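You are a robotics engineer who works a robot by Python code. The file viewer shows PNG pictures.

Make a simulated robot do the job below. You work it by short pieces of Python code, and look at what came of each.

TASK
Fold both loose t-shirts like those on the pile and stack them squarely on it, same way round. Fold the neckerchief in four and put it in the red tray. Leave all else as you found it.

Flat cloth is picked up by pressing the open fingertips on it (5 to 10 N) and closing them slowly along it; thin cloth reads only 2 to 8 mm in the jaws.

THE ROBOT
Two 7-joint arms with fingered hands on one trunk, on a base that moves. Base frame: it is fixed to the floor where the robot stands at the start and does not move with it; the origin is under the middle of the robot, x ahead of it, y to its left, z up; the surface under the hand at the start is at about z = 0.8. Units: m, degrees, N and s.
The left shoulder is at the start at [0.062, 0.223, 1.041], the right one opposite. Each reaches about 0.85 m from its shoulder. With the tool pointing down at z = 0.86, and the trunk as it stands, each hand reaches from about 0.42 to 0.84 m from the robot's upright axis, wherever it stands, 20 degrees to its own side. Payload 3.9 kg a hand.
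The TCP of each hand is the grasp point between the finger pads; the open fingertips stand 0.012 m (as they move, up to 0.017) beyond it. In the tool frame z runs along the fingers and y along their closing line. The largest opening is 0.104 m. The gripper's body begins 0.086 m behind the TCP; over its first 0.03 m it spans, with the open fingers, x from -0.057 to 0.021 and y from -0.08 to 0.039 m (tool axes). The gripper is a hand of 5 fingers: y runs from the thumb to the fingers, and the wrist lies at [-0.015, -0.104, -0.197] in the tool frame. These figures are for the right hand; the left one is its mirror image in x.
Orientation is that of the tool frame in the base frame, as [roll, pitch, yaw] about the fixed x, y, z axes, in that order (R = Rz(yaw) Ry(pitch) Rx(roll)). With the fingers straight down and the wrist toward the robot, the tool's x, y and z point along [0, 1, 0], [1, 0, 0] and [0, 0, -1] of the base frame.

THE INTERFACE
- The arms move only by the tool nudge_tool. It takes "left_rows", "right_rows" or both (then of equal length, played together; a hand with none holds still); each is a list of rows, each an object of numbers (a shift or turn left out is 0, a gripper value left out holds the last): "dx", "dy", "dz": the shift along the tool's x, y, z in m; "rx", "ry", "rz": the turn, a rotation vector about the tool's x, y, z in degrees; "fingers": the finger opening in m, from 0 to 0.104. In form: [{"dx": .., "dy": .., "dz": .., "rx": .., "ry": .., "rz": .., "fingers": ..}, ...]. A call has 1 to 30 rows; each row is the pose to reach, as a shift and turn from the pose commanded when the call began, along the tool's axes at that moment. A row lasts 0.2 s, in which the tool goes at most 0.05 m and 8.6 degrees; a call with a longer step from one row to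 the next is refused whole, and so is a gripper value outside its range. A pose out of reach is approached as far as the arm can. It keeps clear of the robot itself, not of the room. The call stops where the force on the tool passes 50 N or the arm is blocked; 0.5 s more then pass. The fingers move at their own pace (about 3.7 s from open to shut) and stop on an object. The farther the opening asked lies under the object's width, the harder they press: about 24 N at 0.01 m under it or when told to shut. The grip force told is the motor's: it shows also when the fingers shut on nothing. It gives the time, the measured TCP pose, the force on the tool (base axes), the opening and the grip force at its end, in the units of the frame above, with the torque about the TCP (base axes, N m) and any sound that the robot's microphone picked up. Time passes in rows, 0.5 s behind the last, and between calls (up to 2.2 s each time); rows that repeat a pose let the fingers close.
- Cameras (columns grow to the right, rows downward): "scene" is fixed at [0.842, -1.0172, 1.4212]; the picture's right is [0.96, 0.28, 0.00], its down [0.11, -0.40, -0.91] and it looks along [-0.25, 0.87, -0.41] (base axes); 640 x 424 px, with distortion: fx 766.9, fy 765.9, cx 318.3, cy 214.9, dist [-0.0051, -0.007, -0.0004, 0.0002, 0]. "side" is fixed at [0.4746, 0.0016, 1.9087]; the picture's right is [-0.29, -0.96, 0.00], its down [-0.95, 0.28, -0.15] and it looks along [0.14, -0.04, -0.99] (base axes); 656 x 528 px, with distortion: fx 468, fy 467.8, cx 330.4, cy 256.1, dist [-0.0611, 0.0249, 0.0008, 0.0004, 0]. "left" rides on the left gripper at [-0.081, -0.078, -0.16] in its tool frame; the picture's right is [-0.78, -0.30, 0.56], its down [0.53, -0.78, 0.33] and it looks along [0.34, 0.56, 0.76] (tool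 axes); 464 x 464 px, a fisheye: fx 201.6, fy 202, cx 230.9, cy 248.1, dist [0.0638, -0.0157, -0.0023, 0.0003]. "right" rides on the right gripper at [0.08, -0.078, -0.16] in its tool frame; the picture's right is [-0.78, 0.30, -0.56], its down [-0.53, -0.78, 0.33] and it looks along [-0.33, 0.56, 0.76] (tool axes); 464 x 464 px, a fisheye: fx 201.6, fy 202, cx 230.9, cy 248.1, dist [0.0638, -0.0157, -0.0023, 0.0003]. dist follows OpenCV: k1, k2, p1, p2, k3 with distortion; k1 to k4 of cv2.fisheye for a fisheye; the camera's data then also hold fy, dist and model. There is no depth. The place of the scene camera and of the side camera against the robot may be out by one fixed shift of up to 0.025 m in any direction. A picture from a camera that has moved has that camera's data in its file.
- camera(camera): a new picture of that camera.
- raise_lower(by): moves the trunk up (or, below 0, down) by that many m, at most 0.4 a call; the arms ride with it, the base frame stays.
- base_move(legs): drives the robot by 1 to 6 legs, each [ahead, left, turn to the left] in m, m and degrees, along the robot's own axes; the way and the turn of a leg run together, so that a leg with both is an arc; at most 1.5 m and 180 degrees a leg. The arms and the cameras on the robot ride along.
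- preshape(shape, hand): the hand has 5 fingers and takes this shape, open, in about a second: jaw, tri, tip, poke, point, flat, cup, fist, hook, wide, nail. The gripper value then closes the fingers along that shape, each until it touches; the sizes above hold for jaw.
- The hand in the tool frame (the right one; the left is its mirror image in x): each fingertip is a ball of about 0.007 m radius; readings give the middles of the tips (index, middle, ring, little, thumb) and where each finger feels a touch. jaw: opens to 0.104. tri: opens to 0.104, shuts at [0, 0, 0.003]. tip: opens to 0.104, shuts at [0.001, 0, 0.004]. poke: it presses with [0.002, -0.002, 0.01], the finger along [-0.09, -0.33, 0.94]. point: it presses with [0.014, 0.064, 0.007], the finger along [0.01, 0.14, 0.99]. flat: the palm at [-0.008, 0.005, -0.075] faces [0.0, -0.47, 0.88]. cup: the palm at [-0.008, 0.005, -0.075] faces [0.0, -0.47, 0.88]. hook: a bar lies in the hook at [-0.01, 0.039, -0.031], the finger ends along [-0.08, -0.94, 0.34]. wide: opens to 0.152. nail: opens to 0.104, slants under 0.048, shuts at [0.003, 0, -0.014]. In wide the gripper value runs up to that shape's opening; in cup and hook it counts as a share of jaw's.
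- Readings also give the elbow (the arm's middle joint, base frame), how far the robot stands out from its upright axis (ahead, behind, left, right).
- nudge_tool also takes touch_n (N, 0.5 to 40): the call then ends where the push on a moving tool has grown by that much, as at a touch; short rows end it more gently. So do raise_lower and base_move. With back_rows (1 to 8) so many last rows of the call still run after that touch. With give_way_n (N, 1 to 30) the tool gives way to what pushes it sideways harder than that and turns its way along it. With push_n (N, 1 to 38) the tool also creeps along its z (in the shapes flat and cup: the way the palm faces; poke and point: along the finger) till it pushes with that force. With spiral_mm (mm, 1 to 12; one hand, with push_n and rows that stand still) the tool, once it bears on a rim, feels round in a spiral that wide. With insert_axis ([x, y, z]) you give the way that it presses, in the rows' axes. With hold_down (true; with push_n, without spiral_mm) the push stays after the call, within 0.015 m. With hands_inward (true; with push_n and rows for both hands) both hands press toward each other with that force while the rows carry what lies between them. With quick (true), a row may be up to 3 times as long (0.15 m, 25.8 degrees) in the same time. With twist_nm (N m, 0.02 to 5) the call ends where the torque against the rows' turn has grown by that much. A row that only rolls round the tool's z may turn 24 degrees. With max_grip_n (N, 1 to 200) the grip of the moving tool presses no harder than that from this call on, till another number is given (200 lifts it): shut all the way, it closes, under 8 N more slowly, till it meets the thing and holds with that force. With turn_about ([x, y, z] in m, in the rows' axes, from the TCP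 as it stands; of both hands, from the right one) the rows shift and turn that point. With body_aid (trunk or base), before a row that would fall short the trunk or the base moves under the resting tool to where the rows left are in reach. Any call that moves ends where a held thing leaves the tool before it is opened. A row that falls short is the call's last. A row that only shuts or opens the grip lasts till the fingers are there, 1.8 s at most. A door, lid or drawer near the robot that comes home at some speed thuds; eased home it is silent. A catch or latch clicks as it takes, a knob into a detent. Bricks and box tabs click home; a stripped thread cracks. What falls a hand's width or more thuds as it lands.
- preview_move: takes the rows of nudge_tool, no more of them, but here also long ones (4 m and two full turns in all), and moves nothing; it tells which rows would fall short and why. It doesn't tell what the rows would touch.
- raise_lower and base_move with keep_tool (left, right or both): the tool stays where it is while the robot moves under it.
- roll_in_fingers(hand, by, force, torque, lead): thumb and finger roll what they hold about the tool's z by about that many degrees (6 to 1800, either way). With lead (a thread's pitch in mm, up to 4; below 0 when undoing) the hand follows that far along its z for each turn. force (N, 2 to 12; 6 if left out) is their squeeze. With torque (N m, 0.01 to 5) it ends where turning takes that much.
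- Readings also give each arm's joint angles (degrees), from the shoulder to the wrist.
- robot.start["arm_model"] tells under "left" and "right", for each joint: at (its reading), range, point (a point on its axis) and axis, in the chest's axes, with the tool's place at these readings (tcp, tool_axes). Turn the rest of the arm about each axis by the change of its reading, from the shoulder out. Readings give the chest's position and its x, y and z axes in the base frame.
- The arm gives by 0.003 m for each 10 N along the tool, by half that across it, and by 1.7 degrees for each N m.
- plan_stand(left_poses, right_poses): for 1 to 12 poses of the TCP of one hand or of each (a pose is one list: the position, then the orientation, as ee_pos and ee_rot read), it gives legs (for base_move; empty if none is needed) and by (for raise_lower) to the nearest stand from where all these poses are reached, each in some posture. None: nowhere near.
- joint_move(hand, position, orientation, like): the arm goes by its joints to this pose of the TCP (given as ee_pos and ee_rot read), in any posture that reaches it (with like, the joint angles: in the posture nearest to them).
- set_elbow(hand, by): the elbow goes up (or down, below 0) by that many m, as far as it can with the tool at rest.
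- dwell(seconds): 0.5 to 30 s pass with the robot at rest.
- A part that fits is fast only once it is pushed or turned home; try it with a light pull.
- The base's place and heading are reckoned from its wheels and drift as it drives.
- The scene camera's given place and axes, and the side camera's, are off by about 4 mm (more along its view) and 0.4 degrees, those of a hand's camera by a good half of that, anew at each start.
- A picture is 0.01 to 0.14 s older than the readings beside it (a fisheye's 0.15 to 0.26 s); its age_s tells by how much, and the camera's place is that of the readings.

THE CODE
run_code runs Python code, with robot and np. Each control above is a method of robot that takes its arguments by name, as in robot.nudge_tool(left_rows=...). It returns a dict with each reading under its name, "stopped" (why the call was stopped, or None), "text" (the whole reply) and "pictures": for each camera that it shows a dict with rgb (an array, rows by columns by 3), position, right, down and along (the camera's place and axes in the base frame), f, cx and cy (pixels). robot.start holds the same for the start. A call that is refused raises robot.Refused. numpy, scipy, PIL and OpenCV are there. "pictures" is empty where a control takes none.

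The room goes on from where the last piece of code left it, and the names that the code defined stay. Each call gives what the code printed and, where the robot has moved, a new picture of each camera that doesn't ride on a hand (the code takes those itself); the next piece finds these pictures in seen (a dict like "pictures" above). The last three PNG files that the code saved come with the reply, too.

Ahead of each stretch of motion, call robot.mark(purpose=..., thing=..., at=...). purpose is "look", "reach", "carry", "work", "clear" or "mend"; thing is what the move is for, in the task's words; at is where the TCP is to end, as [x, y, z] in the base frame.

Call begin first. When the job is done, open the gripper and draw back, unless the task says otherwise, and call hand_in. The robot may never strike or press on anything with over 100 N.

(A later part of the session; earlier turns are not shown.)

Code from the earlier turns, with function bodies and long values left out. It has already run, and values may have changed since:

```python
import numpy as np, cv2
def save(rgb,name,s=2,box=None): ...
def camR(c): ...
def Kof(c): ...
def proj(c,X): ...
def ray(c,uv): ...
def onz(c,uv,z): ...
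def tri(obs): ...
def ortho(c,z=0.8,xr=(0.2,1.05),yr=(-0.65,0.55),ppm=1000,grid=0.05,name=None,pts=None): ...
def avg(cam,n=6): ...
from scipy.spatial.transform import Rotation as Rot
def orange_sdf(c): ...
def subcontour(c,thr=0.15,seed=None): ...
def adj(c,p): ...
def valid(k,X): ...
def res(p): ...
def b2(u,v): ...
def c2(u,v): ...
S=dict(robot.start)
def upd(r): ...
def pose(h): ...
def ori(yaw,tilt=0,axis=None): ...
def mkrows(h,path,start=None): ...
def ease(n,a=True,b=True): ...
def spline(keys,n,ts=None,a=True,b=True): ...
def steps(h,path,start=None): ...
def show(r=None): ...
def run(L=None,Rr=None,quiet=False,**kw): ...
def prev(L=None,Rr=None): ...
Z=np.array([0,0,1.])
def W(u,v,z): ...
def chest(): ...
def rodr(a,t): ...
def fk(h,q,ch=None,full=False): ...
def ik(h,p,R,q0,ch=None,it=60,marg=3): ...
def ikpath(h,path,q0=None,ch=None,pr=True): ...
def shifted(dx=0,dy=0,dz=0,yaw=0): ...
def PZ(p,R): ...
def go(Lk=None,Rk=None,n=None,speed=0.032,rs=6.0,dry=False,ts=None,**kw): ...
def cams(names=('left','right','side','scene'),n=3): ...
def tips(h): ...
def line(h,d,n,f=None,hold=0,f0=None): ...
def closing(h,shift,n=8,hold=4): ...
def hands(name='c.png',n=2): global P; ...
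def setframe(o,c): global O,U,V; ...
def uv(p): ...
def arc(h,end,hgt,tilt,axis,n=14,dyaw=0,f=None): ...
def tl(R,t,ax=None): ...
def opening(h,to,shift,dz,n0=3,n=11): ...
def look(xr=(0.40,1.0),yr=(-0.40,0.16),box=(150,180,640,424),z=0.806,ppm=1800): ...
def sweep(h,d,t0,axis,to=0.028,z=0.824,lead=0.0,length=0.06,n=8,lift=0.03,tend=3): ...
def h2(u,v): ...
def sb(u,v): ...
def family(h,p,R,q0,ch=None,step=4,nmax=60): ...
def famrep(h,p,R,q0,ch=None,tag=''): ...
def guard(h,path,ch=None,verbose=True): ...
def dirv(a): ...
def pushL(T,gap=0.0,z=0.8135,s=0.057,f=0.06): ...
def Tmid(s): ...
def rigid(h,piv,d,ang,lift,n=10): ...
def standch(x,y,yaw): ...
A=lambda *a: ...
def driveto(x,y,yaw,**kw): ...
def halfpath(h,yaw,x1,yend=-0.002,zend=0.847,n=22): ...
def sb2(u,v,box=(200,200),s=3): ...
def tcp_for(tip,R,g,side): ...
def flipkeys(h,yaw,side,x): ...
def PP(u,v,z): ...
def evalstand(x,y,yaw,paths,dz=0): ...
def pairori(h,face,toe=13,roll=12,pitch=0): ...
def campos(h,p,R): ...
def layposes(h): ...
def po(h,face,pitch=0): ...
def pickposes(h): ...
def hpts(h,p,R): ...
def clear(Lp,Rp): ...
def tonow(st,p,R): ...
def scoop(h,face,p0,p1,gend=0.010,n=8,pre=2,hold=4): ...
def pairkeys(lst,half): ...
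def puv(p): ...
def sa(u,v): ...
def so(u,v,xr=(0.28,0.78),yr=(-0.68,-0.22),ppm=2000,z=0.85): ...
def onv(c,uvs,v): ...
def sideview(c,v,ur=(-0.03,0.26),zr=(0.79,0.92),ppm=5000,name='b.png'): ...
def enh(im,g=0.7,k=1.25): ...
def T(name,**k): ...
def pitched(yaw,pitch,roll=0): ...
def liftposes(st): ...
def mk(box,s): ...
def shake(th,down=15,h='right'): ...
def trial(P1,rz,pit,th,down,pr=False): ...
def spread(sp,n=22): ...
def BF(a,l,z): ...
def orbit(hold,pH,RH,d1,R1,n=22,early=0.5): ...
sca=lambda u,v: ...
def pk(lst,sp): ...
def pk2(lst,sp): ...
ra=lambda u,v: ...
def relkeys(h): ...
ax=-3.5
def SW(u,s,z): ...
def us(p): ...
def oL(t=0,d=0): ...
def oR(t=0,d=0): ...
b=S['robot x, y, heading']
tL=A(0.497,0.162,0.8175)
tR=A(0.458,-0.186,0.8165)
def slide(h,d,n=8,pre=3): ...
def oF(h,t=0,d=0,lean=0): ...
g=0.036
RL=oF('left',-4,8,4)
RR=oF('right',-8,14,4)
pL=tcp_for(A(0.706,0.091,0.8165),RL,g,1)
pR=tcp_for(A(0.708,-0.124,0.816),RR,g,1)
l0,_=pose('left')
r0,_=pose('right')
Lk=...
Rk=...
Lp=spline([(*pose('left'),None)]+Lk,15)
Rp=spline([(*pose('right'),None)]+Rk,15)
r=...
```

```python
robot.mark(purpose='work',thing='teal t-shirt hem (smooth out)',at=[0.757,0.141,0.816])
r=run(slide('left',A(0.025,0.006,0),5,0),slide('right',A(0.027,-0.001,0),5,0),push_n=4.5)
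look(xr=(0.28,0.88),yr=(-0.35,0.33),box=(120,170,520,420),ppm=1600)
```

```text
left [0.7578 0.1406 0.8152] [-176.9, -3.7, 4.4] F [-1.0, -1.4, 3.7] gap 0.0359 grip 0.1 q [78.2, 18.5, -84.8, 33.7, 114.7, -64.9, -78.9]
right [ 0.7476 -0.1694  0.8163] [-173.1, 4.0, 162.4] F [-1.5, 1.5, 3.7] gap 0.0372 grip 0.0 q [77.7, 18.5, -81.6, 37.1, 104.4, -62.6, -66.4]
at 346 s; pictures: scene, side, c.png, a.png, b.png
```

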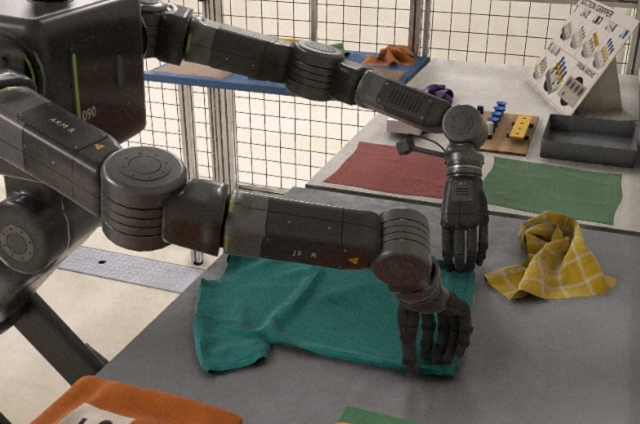

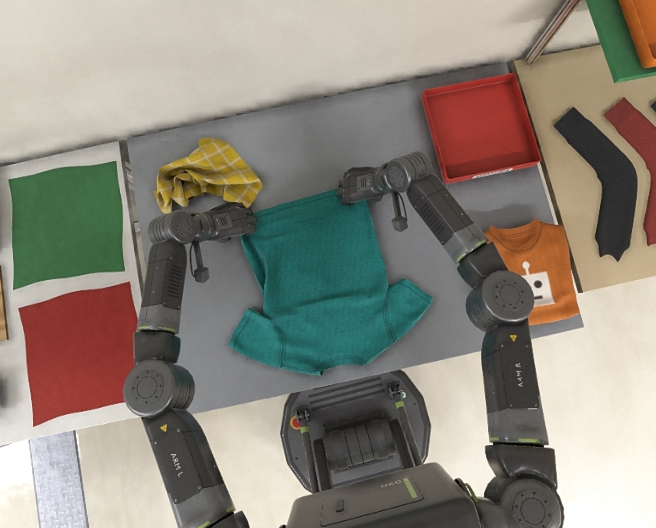

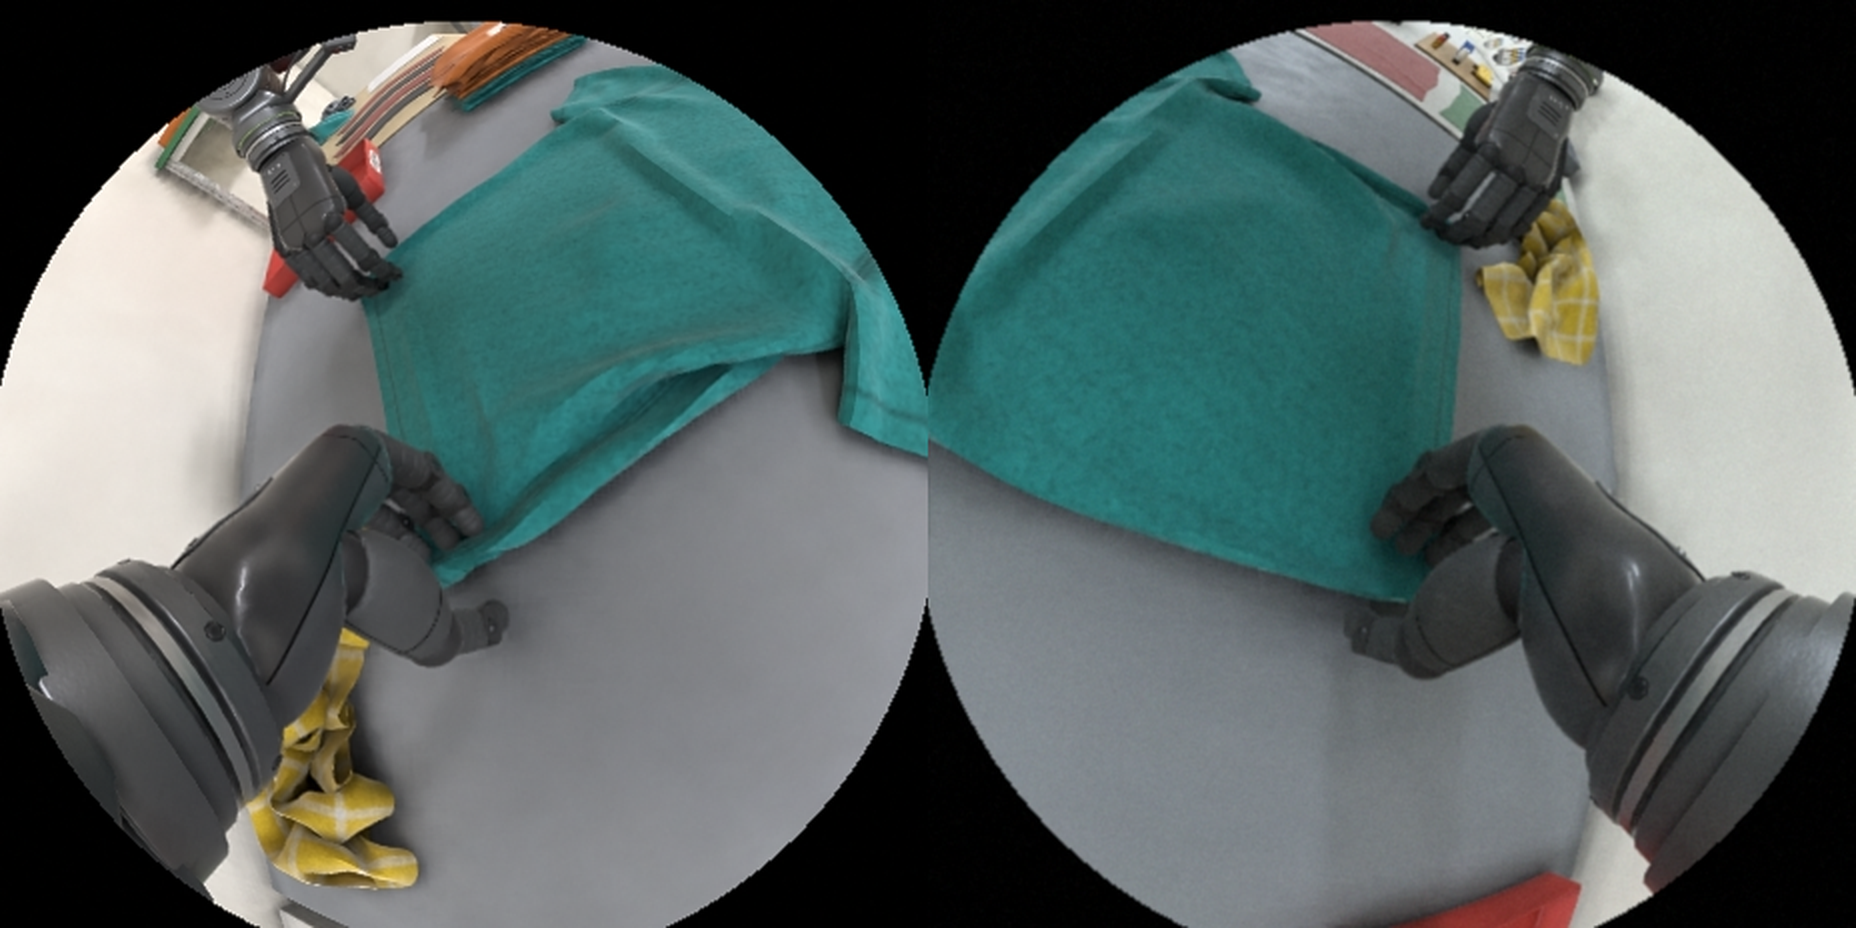

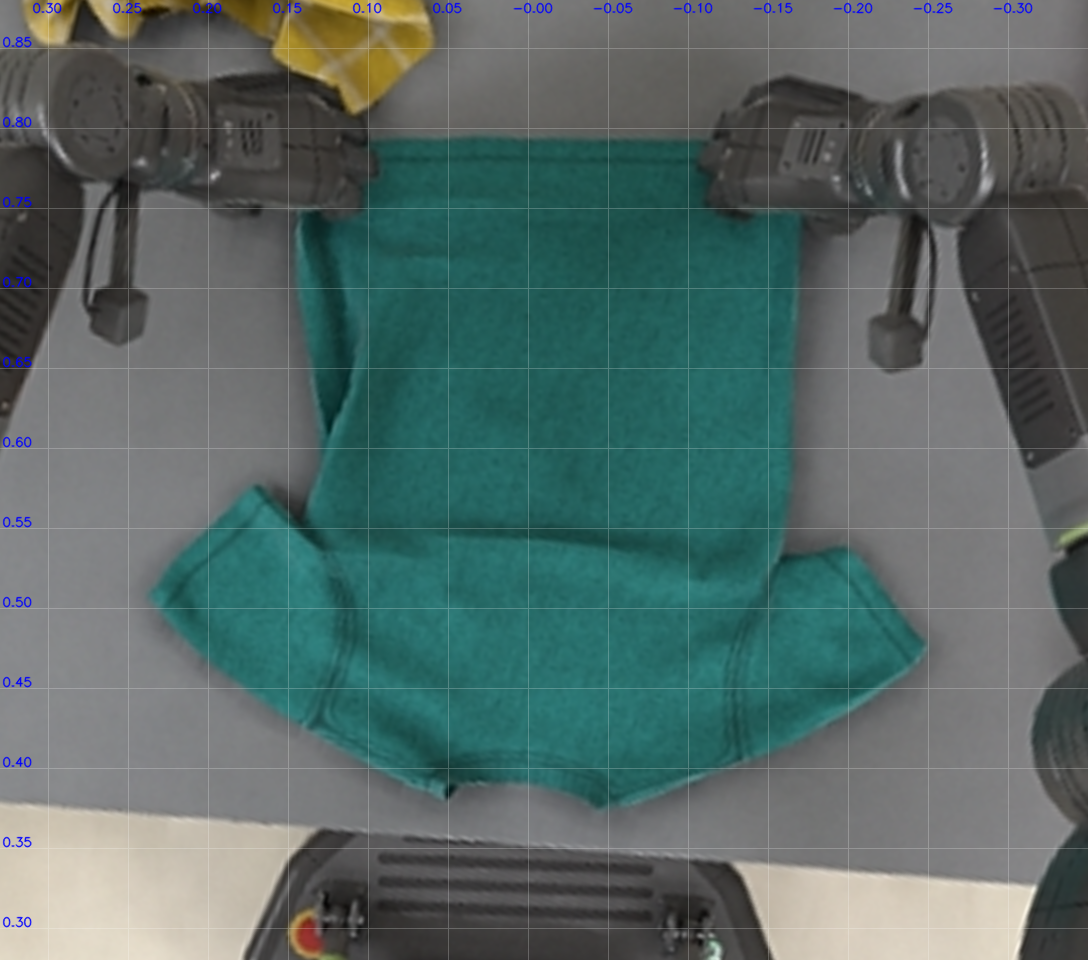

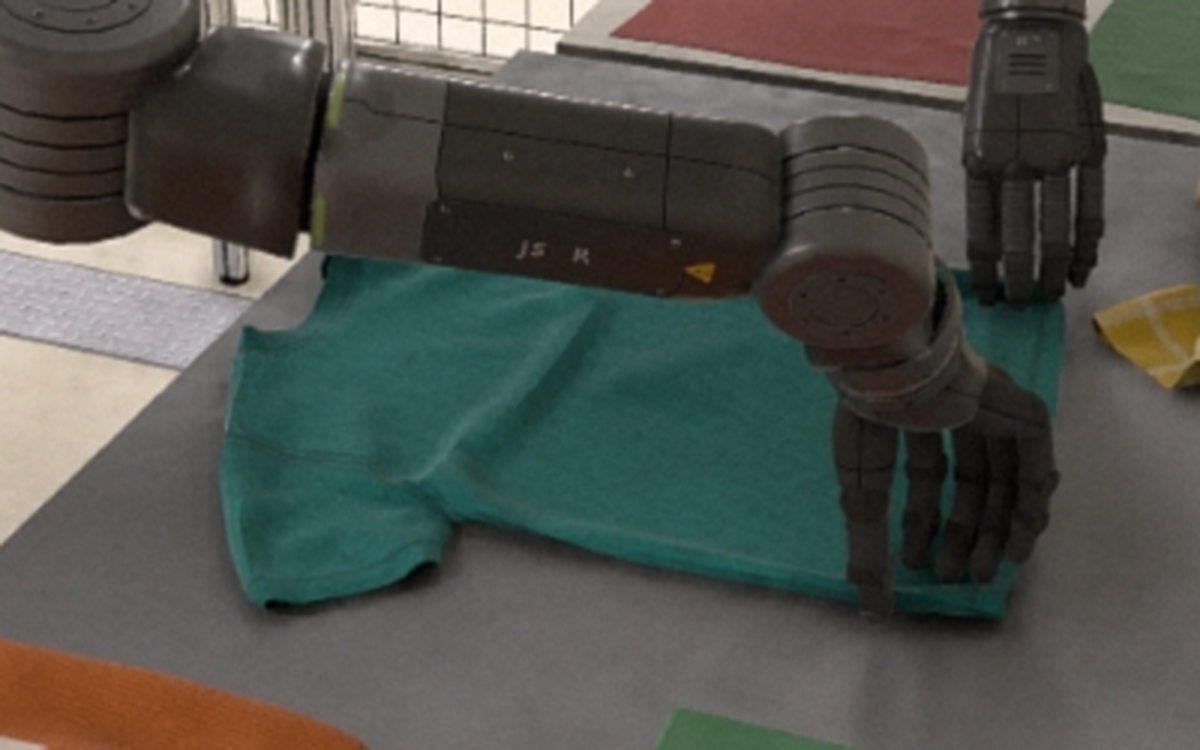

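```python
ax=-2.4; O=A(0.380,0.003,0); U=dirv(ax); Ls=dirv(ax+90); V=-Ls
g=0.036
RL=oF('left',2,8,3); RR=oF('right',-1,15,0)
pL=tcp_for(A(0.757,0.102,0.8175),RL,g,1); pR=tcp_for(A(0.512,0.183,0.8165),RR,g,-1)
l0,_=pose('left'); r0,Rr0=pose('right')
Rk=[(r0+A(-0.012,0.008,0.035),oF('right',-7,14,3),g),(A(0.62,-0.01,0.885),oF('right',-4,18,0),g),(pR+A(0.004,-0.025,0.045),RR,g),(pR,RR,g)]
Rp=spline([(*pose('right'),None)]+Rk,19)
Lp=spline([(*pose('left'),None),(l0+A(0,-0.003,0.014),oF('left',-2,8,3),g),(pL+A(0,0.002,0.012),RL,g),(pL,RL,g)],8)
Lp=[(*pose('left'),None)]*2+Lp; Lp+= [Lp[-1]]*(len(Rp)-len(Lp))
def foldkeys(h,sg,u0,s0,u1,s1,d0,d1,lean,apex,zend=0.828,tilt=24):
    "sg=+1: left side folded to the right; hand tilts so that its fingers trail"
    k=-1 if (h=='left')==(sg>0) else 1
    out=[]
    for f,zz,tt in [(0.10,0.55,0.15),(0.5,1.0,0.55),(0.88,0.62,0.9),(1,0,1)]:
        z=(0.818+(zend-0.818)*f)+(apex-0.823)*zz
        out.append((SW(u0+(u1-u0)*f,s0+(s1-s0)*f,z),oF(h,k*tilt*tt,d0+(d1-d0)*f,lean),None))
    return out
def flip2(h,sg,u,pts,d,lean,g=0.04):
    "pts: (s,z,tilt,gap) of the trailing tip; tilt<0: fingers trail"
    k=1 if (h=='left')==(sg>0) else -1; side=-1 if (h=='left')==(sg>0) else 1
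    out=[]
    for s,z,t,gg in pts:
        R=oF(h,k*t,d,lean); out.append((tcp_for(SW(u,s,z),R,gg,side),R,g))
    return out
print(us(pL),us(pR))
fl=foldkeys('left',1,0.372,0.125,0.372,0.048,8,8,4,0.85)+flip2('left',1,0.372,[(0.07,0.835,-12,0.022),(0.08,0.828,2,0.04),(0.05,0.82,10,0.04),(0.01,0.819,10,0.04),(0.0,0.86,6,0.04)],10,6)
fr=foldkeys('right',1,0.128,0.195,0.128,-0.015,15,-5,0,0.905)+flip2('right',1,0.128,[(0.005,0.835,-12,0.022),(0.022,0.828,2,0.04),(-0.01,0.82,12,0.04),(-0.06,0.819,12,0.04),(-0.07,0.86,6,0.04)],0,0)
guard('left',Lp+fl); guard('right',Rp+fr); print(clear(Lp,Rp),clear(fl,fr),steps('right',Rp)); r=prev(Lp,Rp)
```

```text
[0.369 0.14 ] [0.131 0.21 ]
left margins [85 12 51  3 40 45 80] elbow z>=1.07 wrist z>=1.00 err 0.014 end q [ 82  -9 -80   5 120 -64 -82]
right margins [ 85  20  47  35  45  50 103] elbow z>=1.02 wrist z>=0.97 err 0.000 end q [ 85  45 -96 109  97 -54 -32]
[0.164 0.162 0.158 0.146 0.129 0.11  0.093 0.082 0.079 0.083 0.071 0.052
 0.042 0.041 0.046 0.053 0.062 0.065 0.067] [0.069 0.07  0.089 0.11  0.108 0.108 0.109 0.115 0.116] [np.float64(0.03705310239915255), np.float64(0.8928075538863603)]
every row is in reach
left fingertips at the last pose, as now bent (base frame): [[0.751, 0.105, 0.815], [0.768, 0.106, 0.816], [0.784, 0.107, 0.821], [0.799, 0.106, 0.834], [0.752, 0.155, 0.815]]
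right fingertips at the last pose, as now bent (base frame): [[0.522, 0.232, 0.813], [0.538, 0.227, 0.813], [0.554, 0.223, 0.817], [0.569, 0.22, 0.829], [0.512, 0.181, 0.815]]
at 346 s; pictures: scene, side
```

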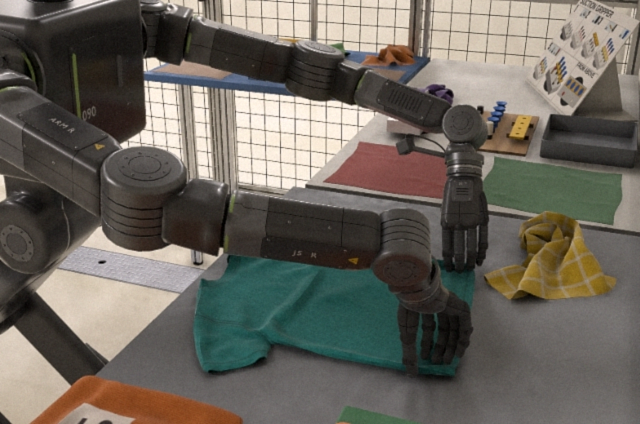

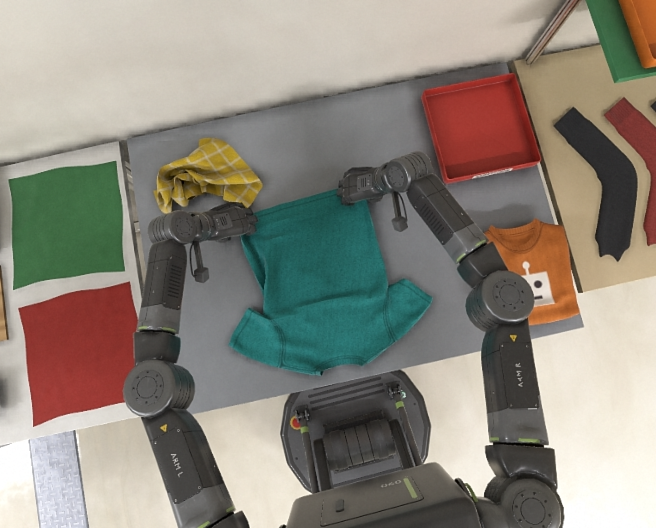

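```python
fl=foldkeys('left',1,0.372,0.125,0.372,0.048,8,12,5,0.85)+flip2('left',1,0.372,[(0.07,0.835,-12,0.022),(0.08,0.828,2,0.04)],18,6)+flip2('left',1,0.372,[(0.05,0.82,10,0.04),(0.01,0.819,10,0.04),(0.0,0.86,6,0.04)],28,8)
guard('left',Lp+fl)
robot.mark(purpose='reach',thing='teal t-shirt left cuff and hem corner',at=[float(v) for v in pR])
run(Lp,Rp)
look(xr=(0.33,0.88),yr=(-0.30,0.33),box=(170,130,520,400),ppm=1600)
```

```text
left margins [85 12 50  5 46 47 92] elbow z>=1.07 wrist z>=1.00 err 0.001 end q [ 83  13 -94  55 102 -34 -32]
left [0.7539 0.1294 0.8186] [178.0, -3.0, 5.7] F [0.2, -0.2, -0.3] gap 0.0354 grip 0.2 q [76.5, 20.3, -81.4, 36.8, 116.4, -63.6, -78.5]
right [0.52   0.2066 0.8179] [-178.7, -0.1, 162.4] F [-0.5, -0.4, 0.2] gap 0.0356 grip 0.1 q [74.7, -2.2, -94.2, 80.8, 65.5, -48.7, 12.2]
at 351 s; pictures: scene, side, c.png, a.png, b.png
```

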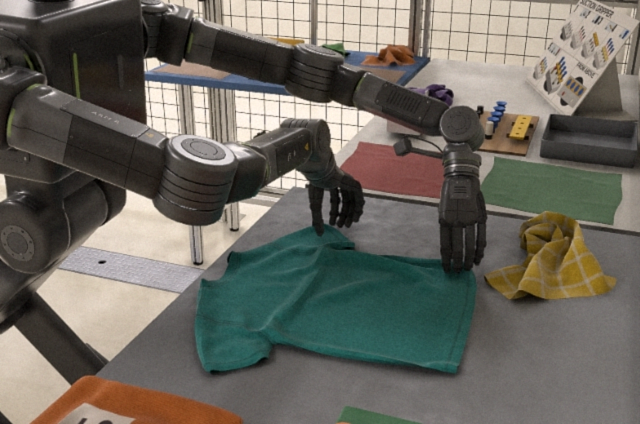

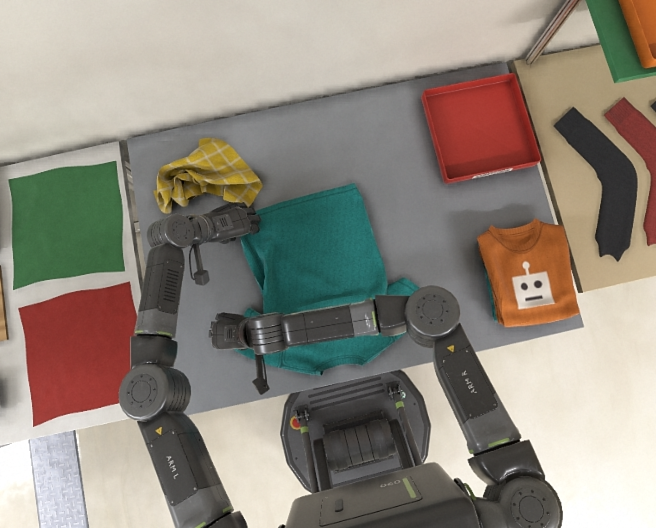

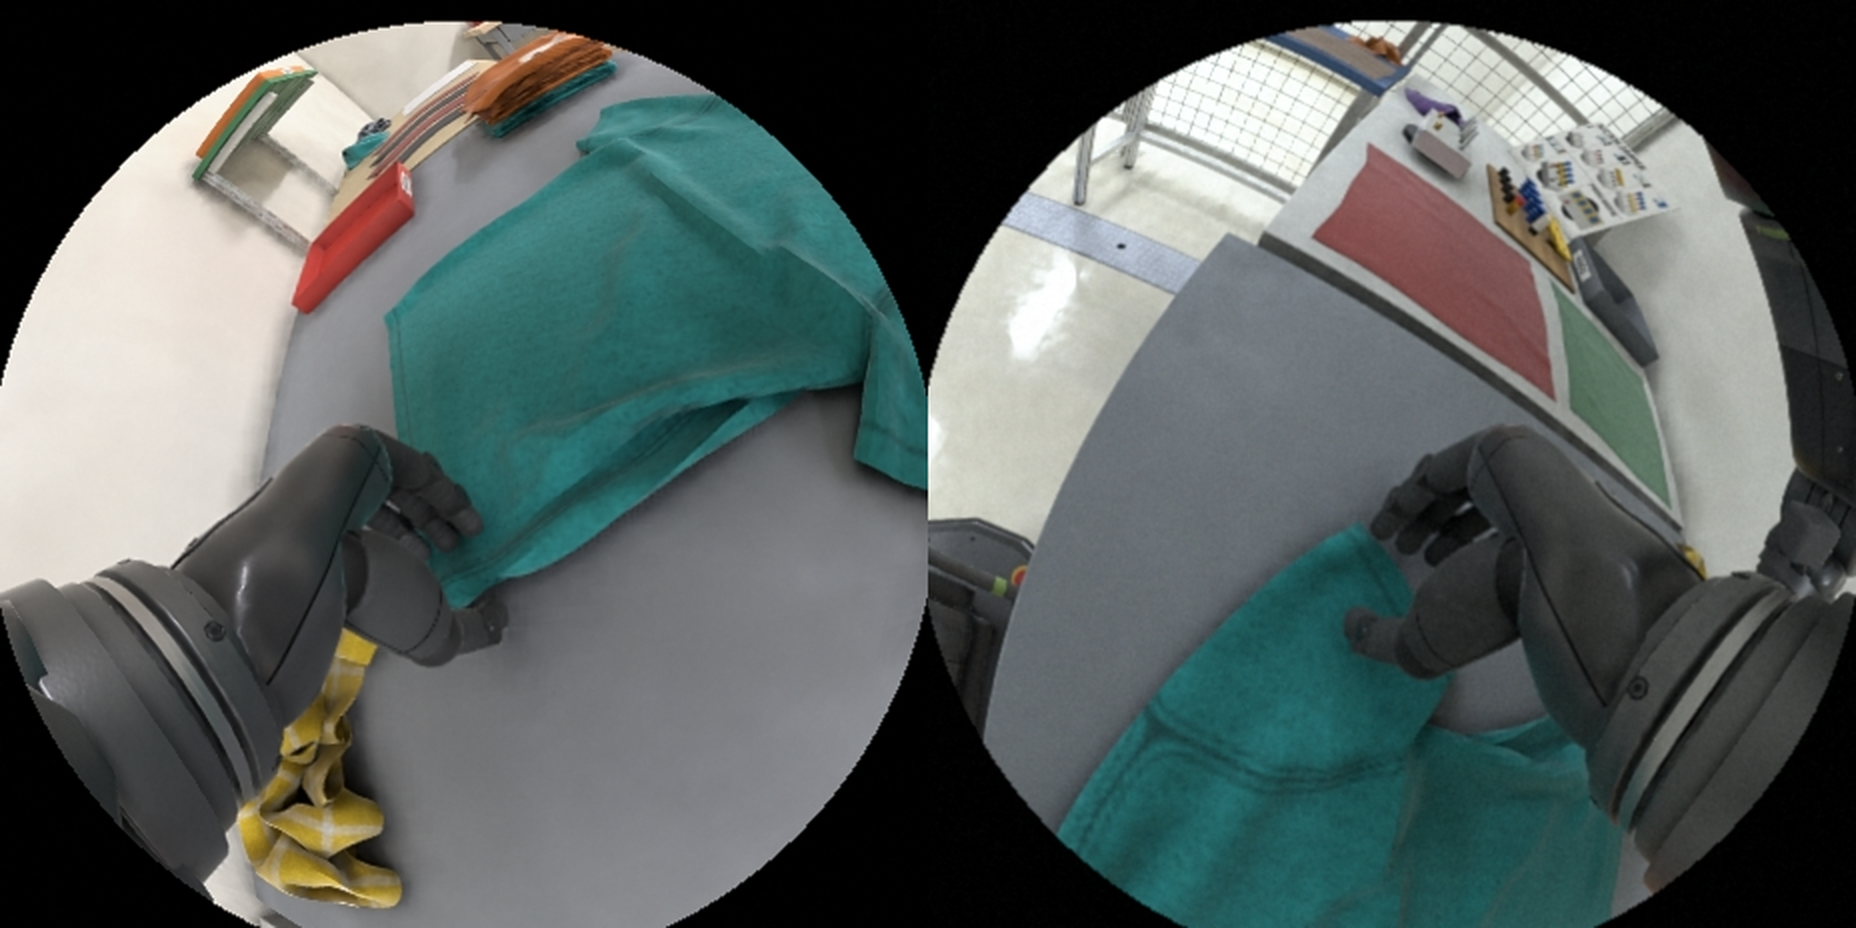

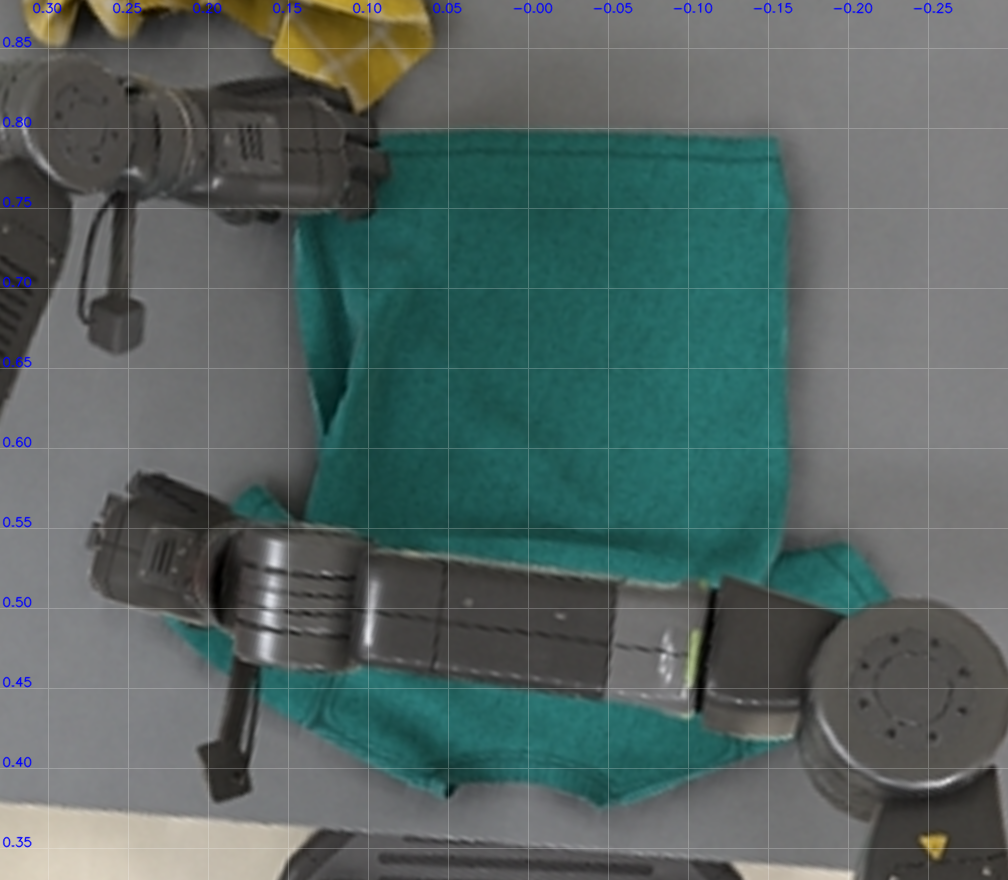

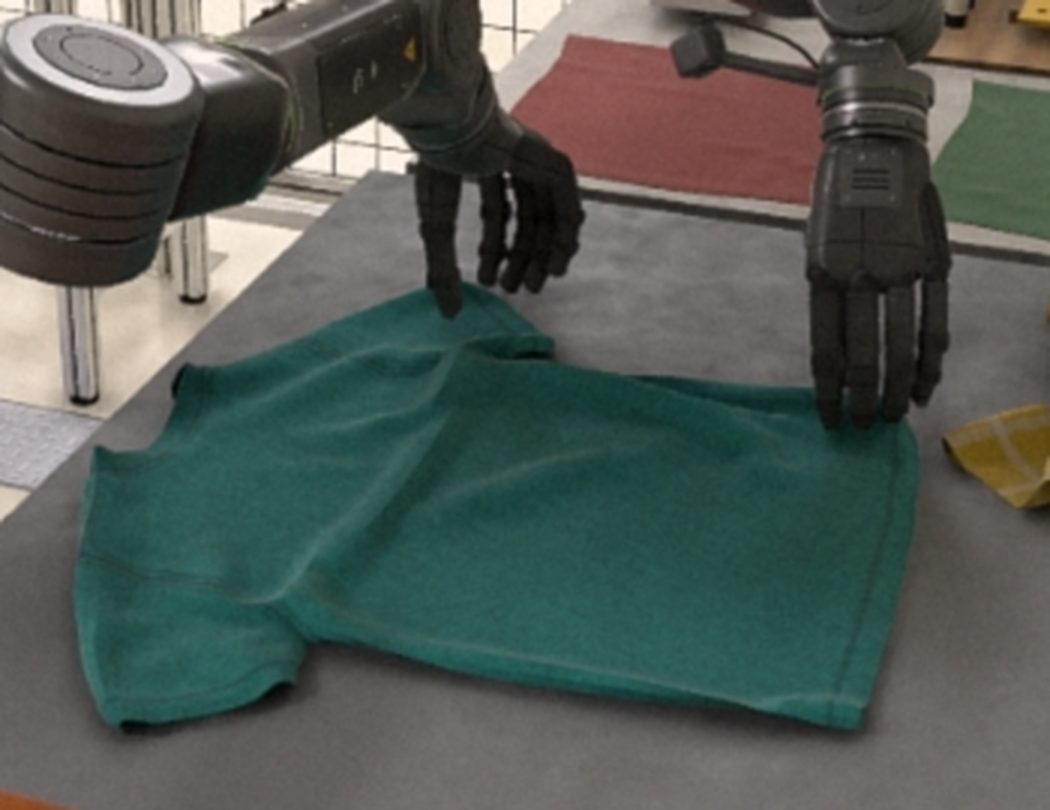

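```python
ax=-1.5; O=A(0.380,0.003,0); U=dirv(ax); Ls=dirv(ax+90); V=-Ls
robot.mark(purpose='work',thing='teal t-shirt left side (pinch)',at=[0.754,0.113,0.813])
hl=[(*pose('left'),None)]*4; hr=[(*pose('right'),None)]*4
r=run(hl+closing('left',0.015,8,3),hr+closing('right',-0.018,8,3),push_n=7,max_grip_n=12)
look(xr=(0.33,0.88),yr=(-0.30,0.33),box=(230,150,520,330),ppm=1600)
```

```text
left [0.7564 0.1138 0.8123] [177.7, -3.1, 5.7] F [-0.5, 1.4, 7.1] gap 0.0096 grip 11.8 q [75.9, 16.7, -80.4, 32.2, 116.1, -63.7, -79.9]
right [0.5144 0.1915 0.8116] [-179.2, -0.3, 162.4] F [-0.1, 2.2, 8.5] gap 0.0065 grip 12.6 q [73.7, 0.8, -94.4, 84.1, 64.0, -47.9, 12.8]
  > right_touch: [[0.0097, 0.0101, 0.0123], -, -, -, -]
at 354 s; pictures: scene, side, c.png, a.png, b.png
```

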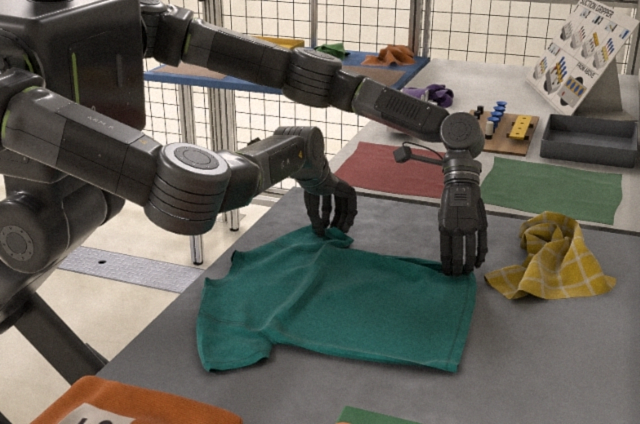

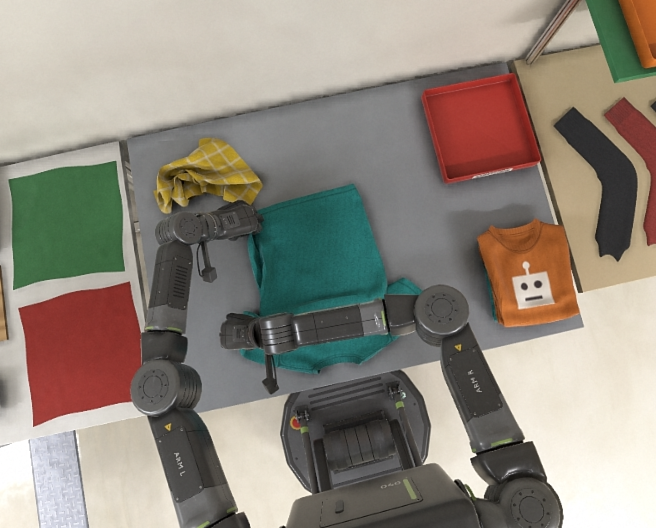

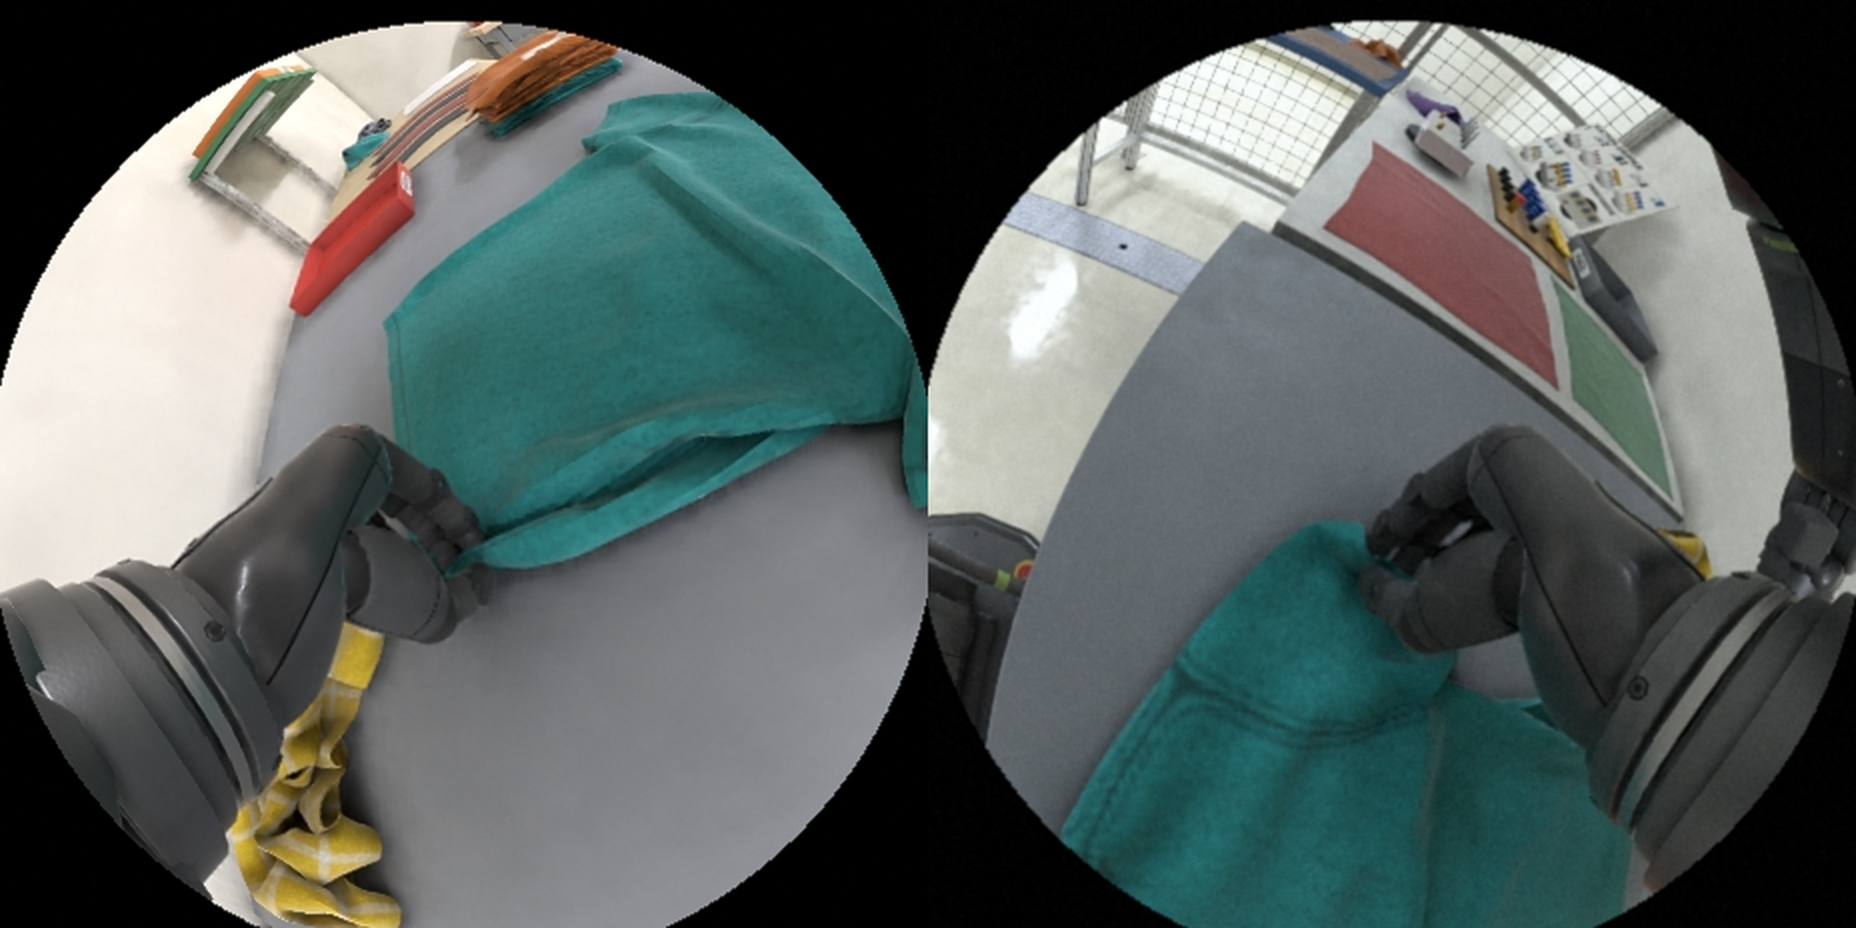

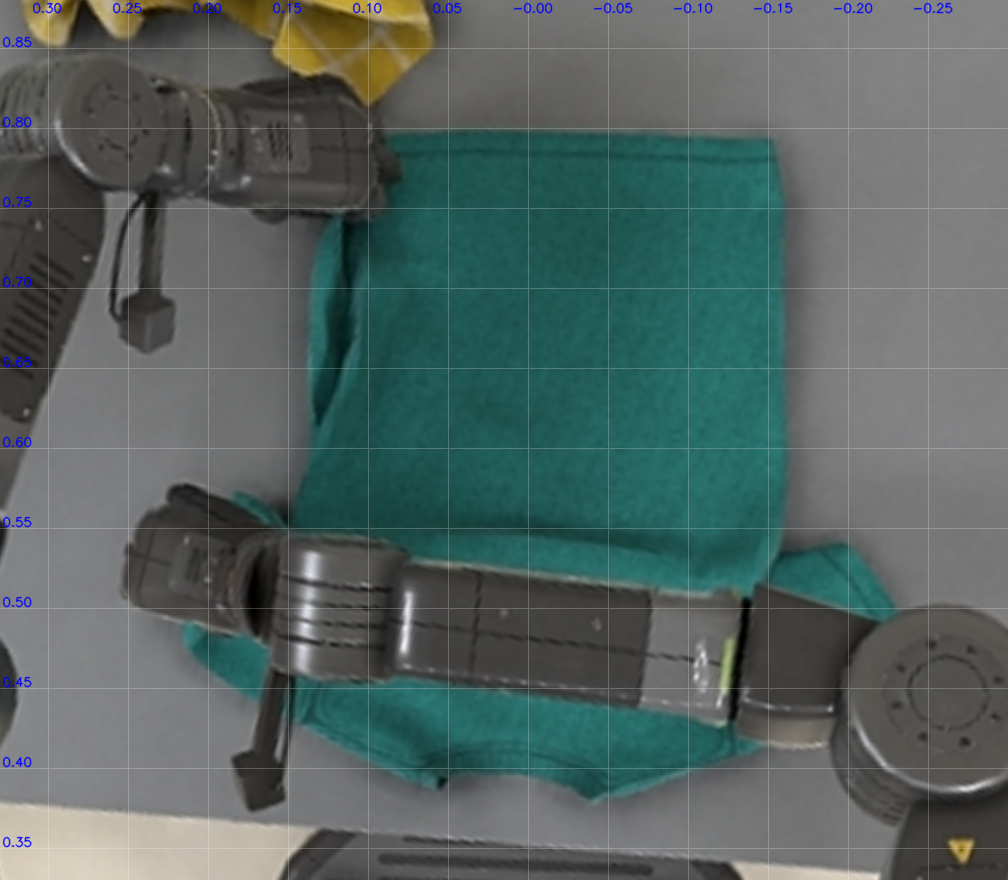

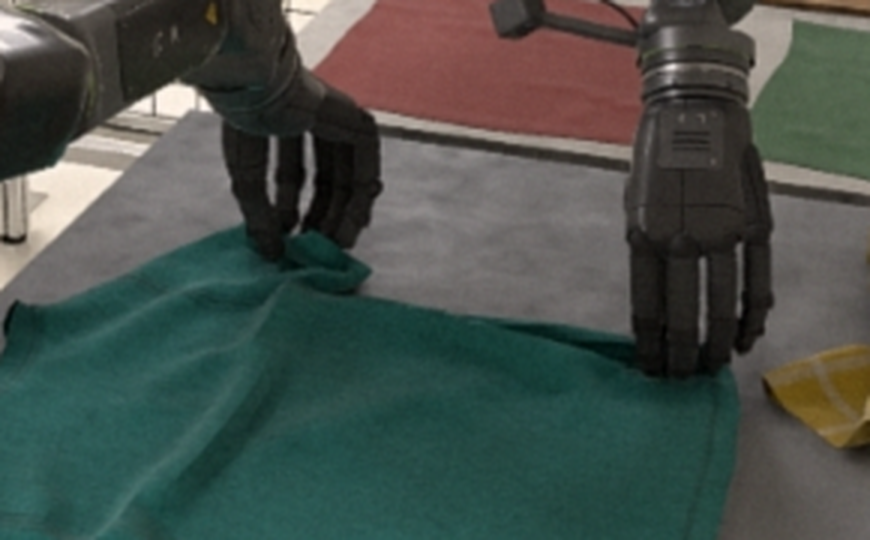

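```python
(uL,sL),(uR,sR)=us(pose('left')[0]),us(pose('right')[0]); print(uL,sL,uR,sR)
fl=foldkeys('left',1,uL,sL,uL+0.002,0.044,8,12,5,0.848,zend=0.830,tilt=28)
fr=foldkeys('right',1,uR,sR,uR-0.004,-0.016,15,-8,0,0.905,zend=0.834,tilt=24)
ts=[0,0.22,0.52,0.82,1]
Lp=spline([(*pose('left'),None)]+fl,18,ts); Rp=spline([(*pose('right'),None)]+fr,18,ts)
guard('left',Lp); guard('right',Rp); print(clear(Lp,Rp),steps('left',Lp),steps('right',Rp)); r=prev(Lp,Rp)
if 'every row' in r['text'] and clear(Lp,Rp).min()>0.02:
    robot.mark(purpose='work',thing='teal t-shirt left side (fold)',at=[float(v) for v in Rp[-1][0]])
    run(Lp,Rp,max_grip_n=12)
    look(xr=(0.33,0.88),yr=(-0.30,0.25),box=(170,170,520,400),ppm=1600)
```

```text
0.373 0.121 0.129 0.192
left margins [85 11 49  5 48 44 92] elbow z>=1.07 wrist z>=1.01 err 0.006 end q [ 83 -12 -98   7 100 -69 -59]
right margins [ 92  24  53  39  46  65 101] elbow z>=1.01 wrist z>=0.97 err 0.000 end q [ 57  39 -74  95 118 -50 -71]
[0.073 0.071 0.069 0.067 0.066 0.067 0.067 0.067 0.068 0.071 0.074 0.078
 0.083 0.088 0.094 0.099 0.104 0.106] [np.float64(0.008912432790579987), np.float64(2.5569835167876698)] [np.float64(0.023998423348574594), np.float64(3.0035464836129893)]
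left hand would fall short: row 15, 16, 17, 18 (row 15: the arm is stretched; short by 0.004 m and 1.0 degrees; the last pose is in reach with the trunk moved by -0.15 m; with body_aid the robot looks for a place from which the rows are in reach)
left fingertips at the last pose, as now bent (base frame): [[0.752, 0.03, 0.817], [0.768, 0.033, 0.819], [0.785, 0.037, 0.825], [0.8, 0.033, 0.836], [0.754, 0.043, 0.827]]
right fingertips at the last pose, as now bent (base frame): [[0.498, -0.01, 0.831], [0.515, -0.008, 0.833], [0.531, -0.011, 0.832], [0.547, -0.012, 0.845], [0.504, -0.024, 0.828]]
at 354 s; pictures: scene, side
```

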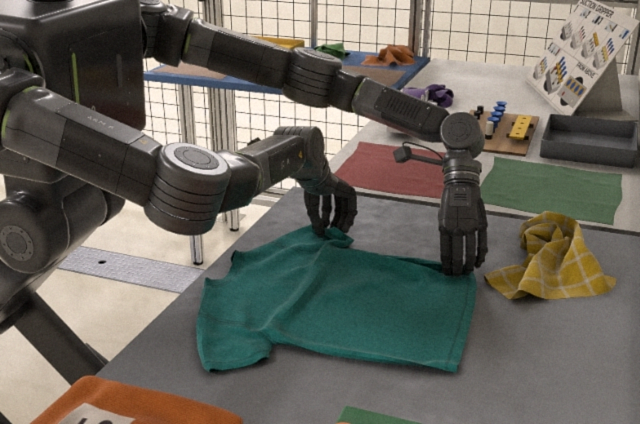

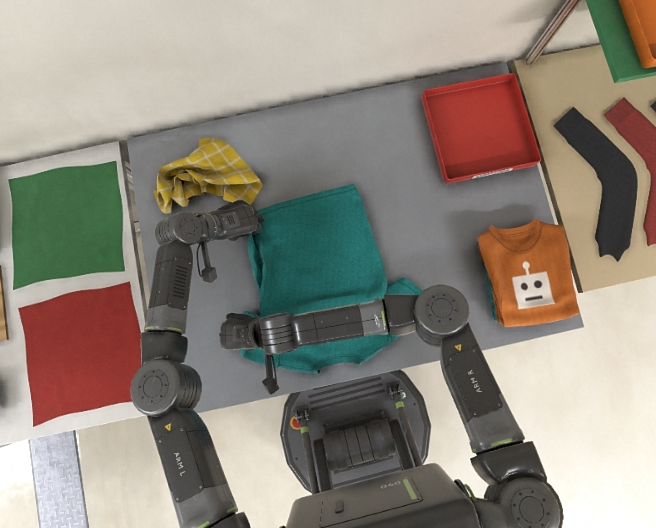

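```python
def foldkeys(h,sg,u0,s0,u1,s1,d0,d1,lean,apex,zend=0.828,tilt=24,lean0=None):
    k=-1 if (h=='left')==(sg>0) else 1
    lean0=lean if lean0 is None else lean0
    out=[]
    for f,zz,tt in [(0.10,0.55,0.15),(0.5,1.0,0.55),(0.88,0.62,0.9),(1,0,1)]:
        z=(0.818+(zend-0.818)*f)+(apex-(0.818+zend)/2)*zz
        out.append((SW(u0+(u1-u0)*f,s0+(s1-s0)*f,z),oF(h,k*tilt*tt,d0+(d1-d0)*f,lean0+(lean-lean0)*tt),None))
    return out
fl=foldkeys('left',1,uL,sL,uL,0.044,8,10,12,0.849,zend=0.833,tilt=26,lean0=3)
fr=foldkeys('right',1,uR,sR,uR-0.004,-0.016,15,-8,0,0.906,zend=0.834,tilt=24)
Lp=spline([(*pose('left'),None)]+fl,18,ts); Rp=spline([(*pose('right'),None)]+fr,18,ts)
guard('left',Lp); guard('right',Rp); print(clear(Lp,Rp).min()); r=prev(Lp,Rp)
if 'every row' in r['text'] and clear(Lp,Rp).min()>0.02:
    robot.mark(purpose='work',thing='teal t-shirt left side (fold)',at=[float(v) for v in Rp[-1][0]])
    run(Lp,Rp,max_grip_n=12)
    look(xr=(0.33,0.88),yr=(-0.30,0.25),box=(170,170,520,400),ppm=1600)
```

```text
left margins [84 24 47 29 48 51 92] elbow z>=1.07 wrist z>=1.01 err 0.000 end q [  86    1 -100   36   95  -61  -45]
right margins [ 92  24  53  39  46  65 101] elbow z>=1.01 wrist z>=0.97 err 0.000 end q [ 57  39 -74  95 118 -50 -71]
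0.059
every row is in reach
left fingertips at the last pose, as now bent (base frame): [[0.75, 0.03, 0.82], [0.767, 0.032, 0.824], [0.782, 0.036, 0.831], [0.796, 0.031, 0.844], [0.752, 0.043, 0.829]]
right fingertips at the last pose, as now bent (base frame): [[0.498, -0.01, 0.831], [0.515, -0.008, 0.833], [0.531, -0.011, 0.832], [0.547, -0.012, 0.845], [0.504, -0.024, 0.828]]
left [0.7542 0.0376 0.8278] [-156.0, -11.9, 8.6] F [-0.2, 0.0, -0.3] gap 0.0036 grip 11.7 q [84.8, 2.9, -98.1, 38.5, 91.8, -60.7, -43.7]
right [ 0.5045 -0.0196  0.8311] [156.6, 0.0, -173.2] F [-0.1, 0.0, 0.5] gap 0.0057 grip 11.7 q [56.5, 39.8, -73.5, 96.3, 116.8, -50.0, -69.7]
at 359 s; pictures: scene, side, c.png, a.png, b.png
```

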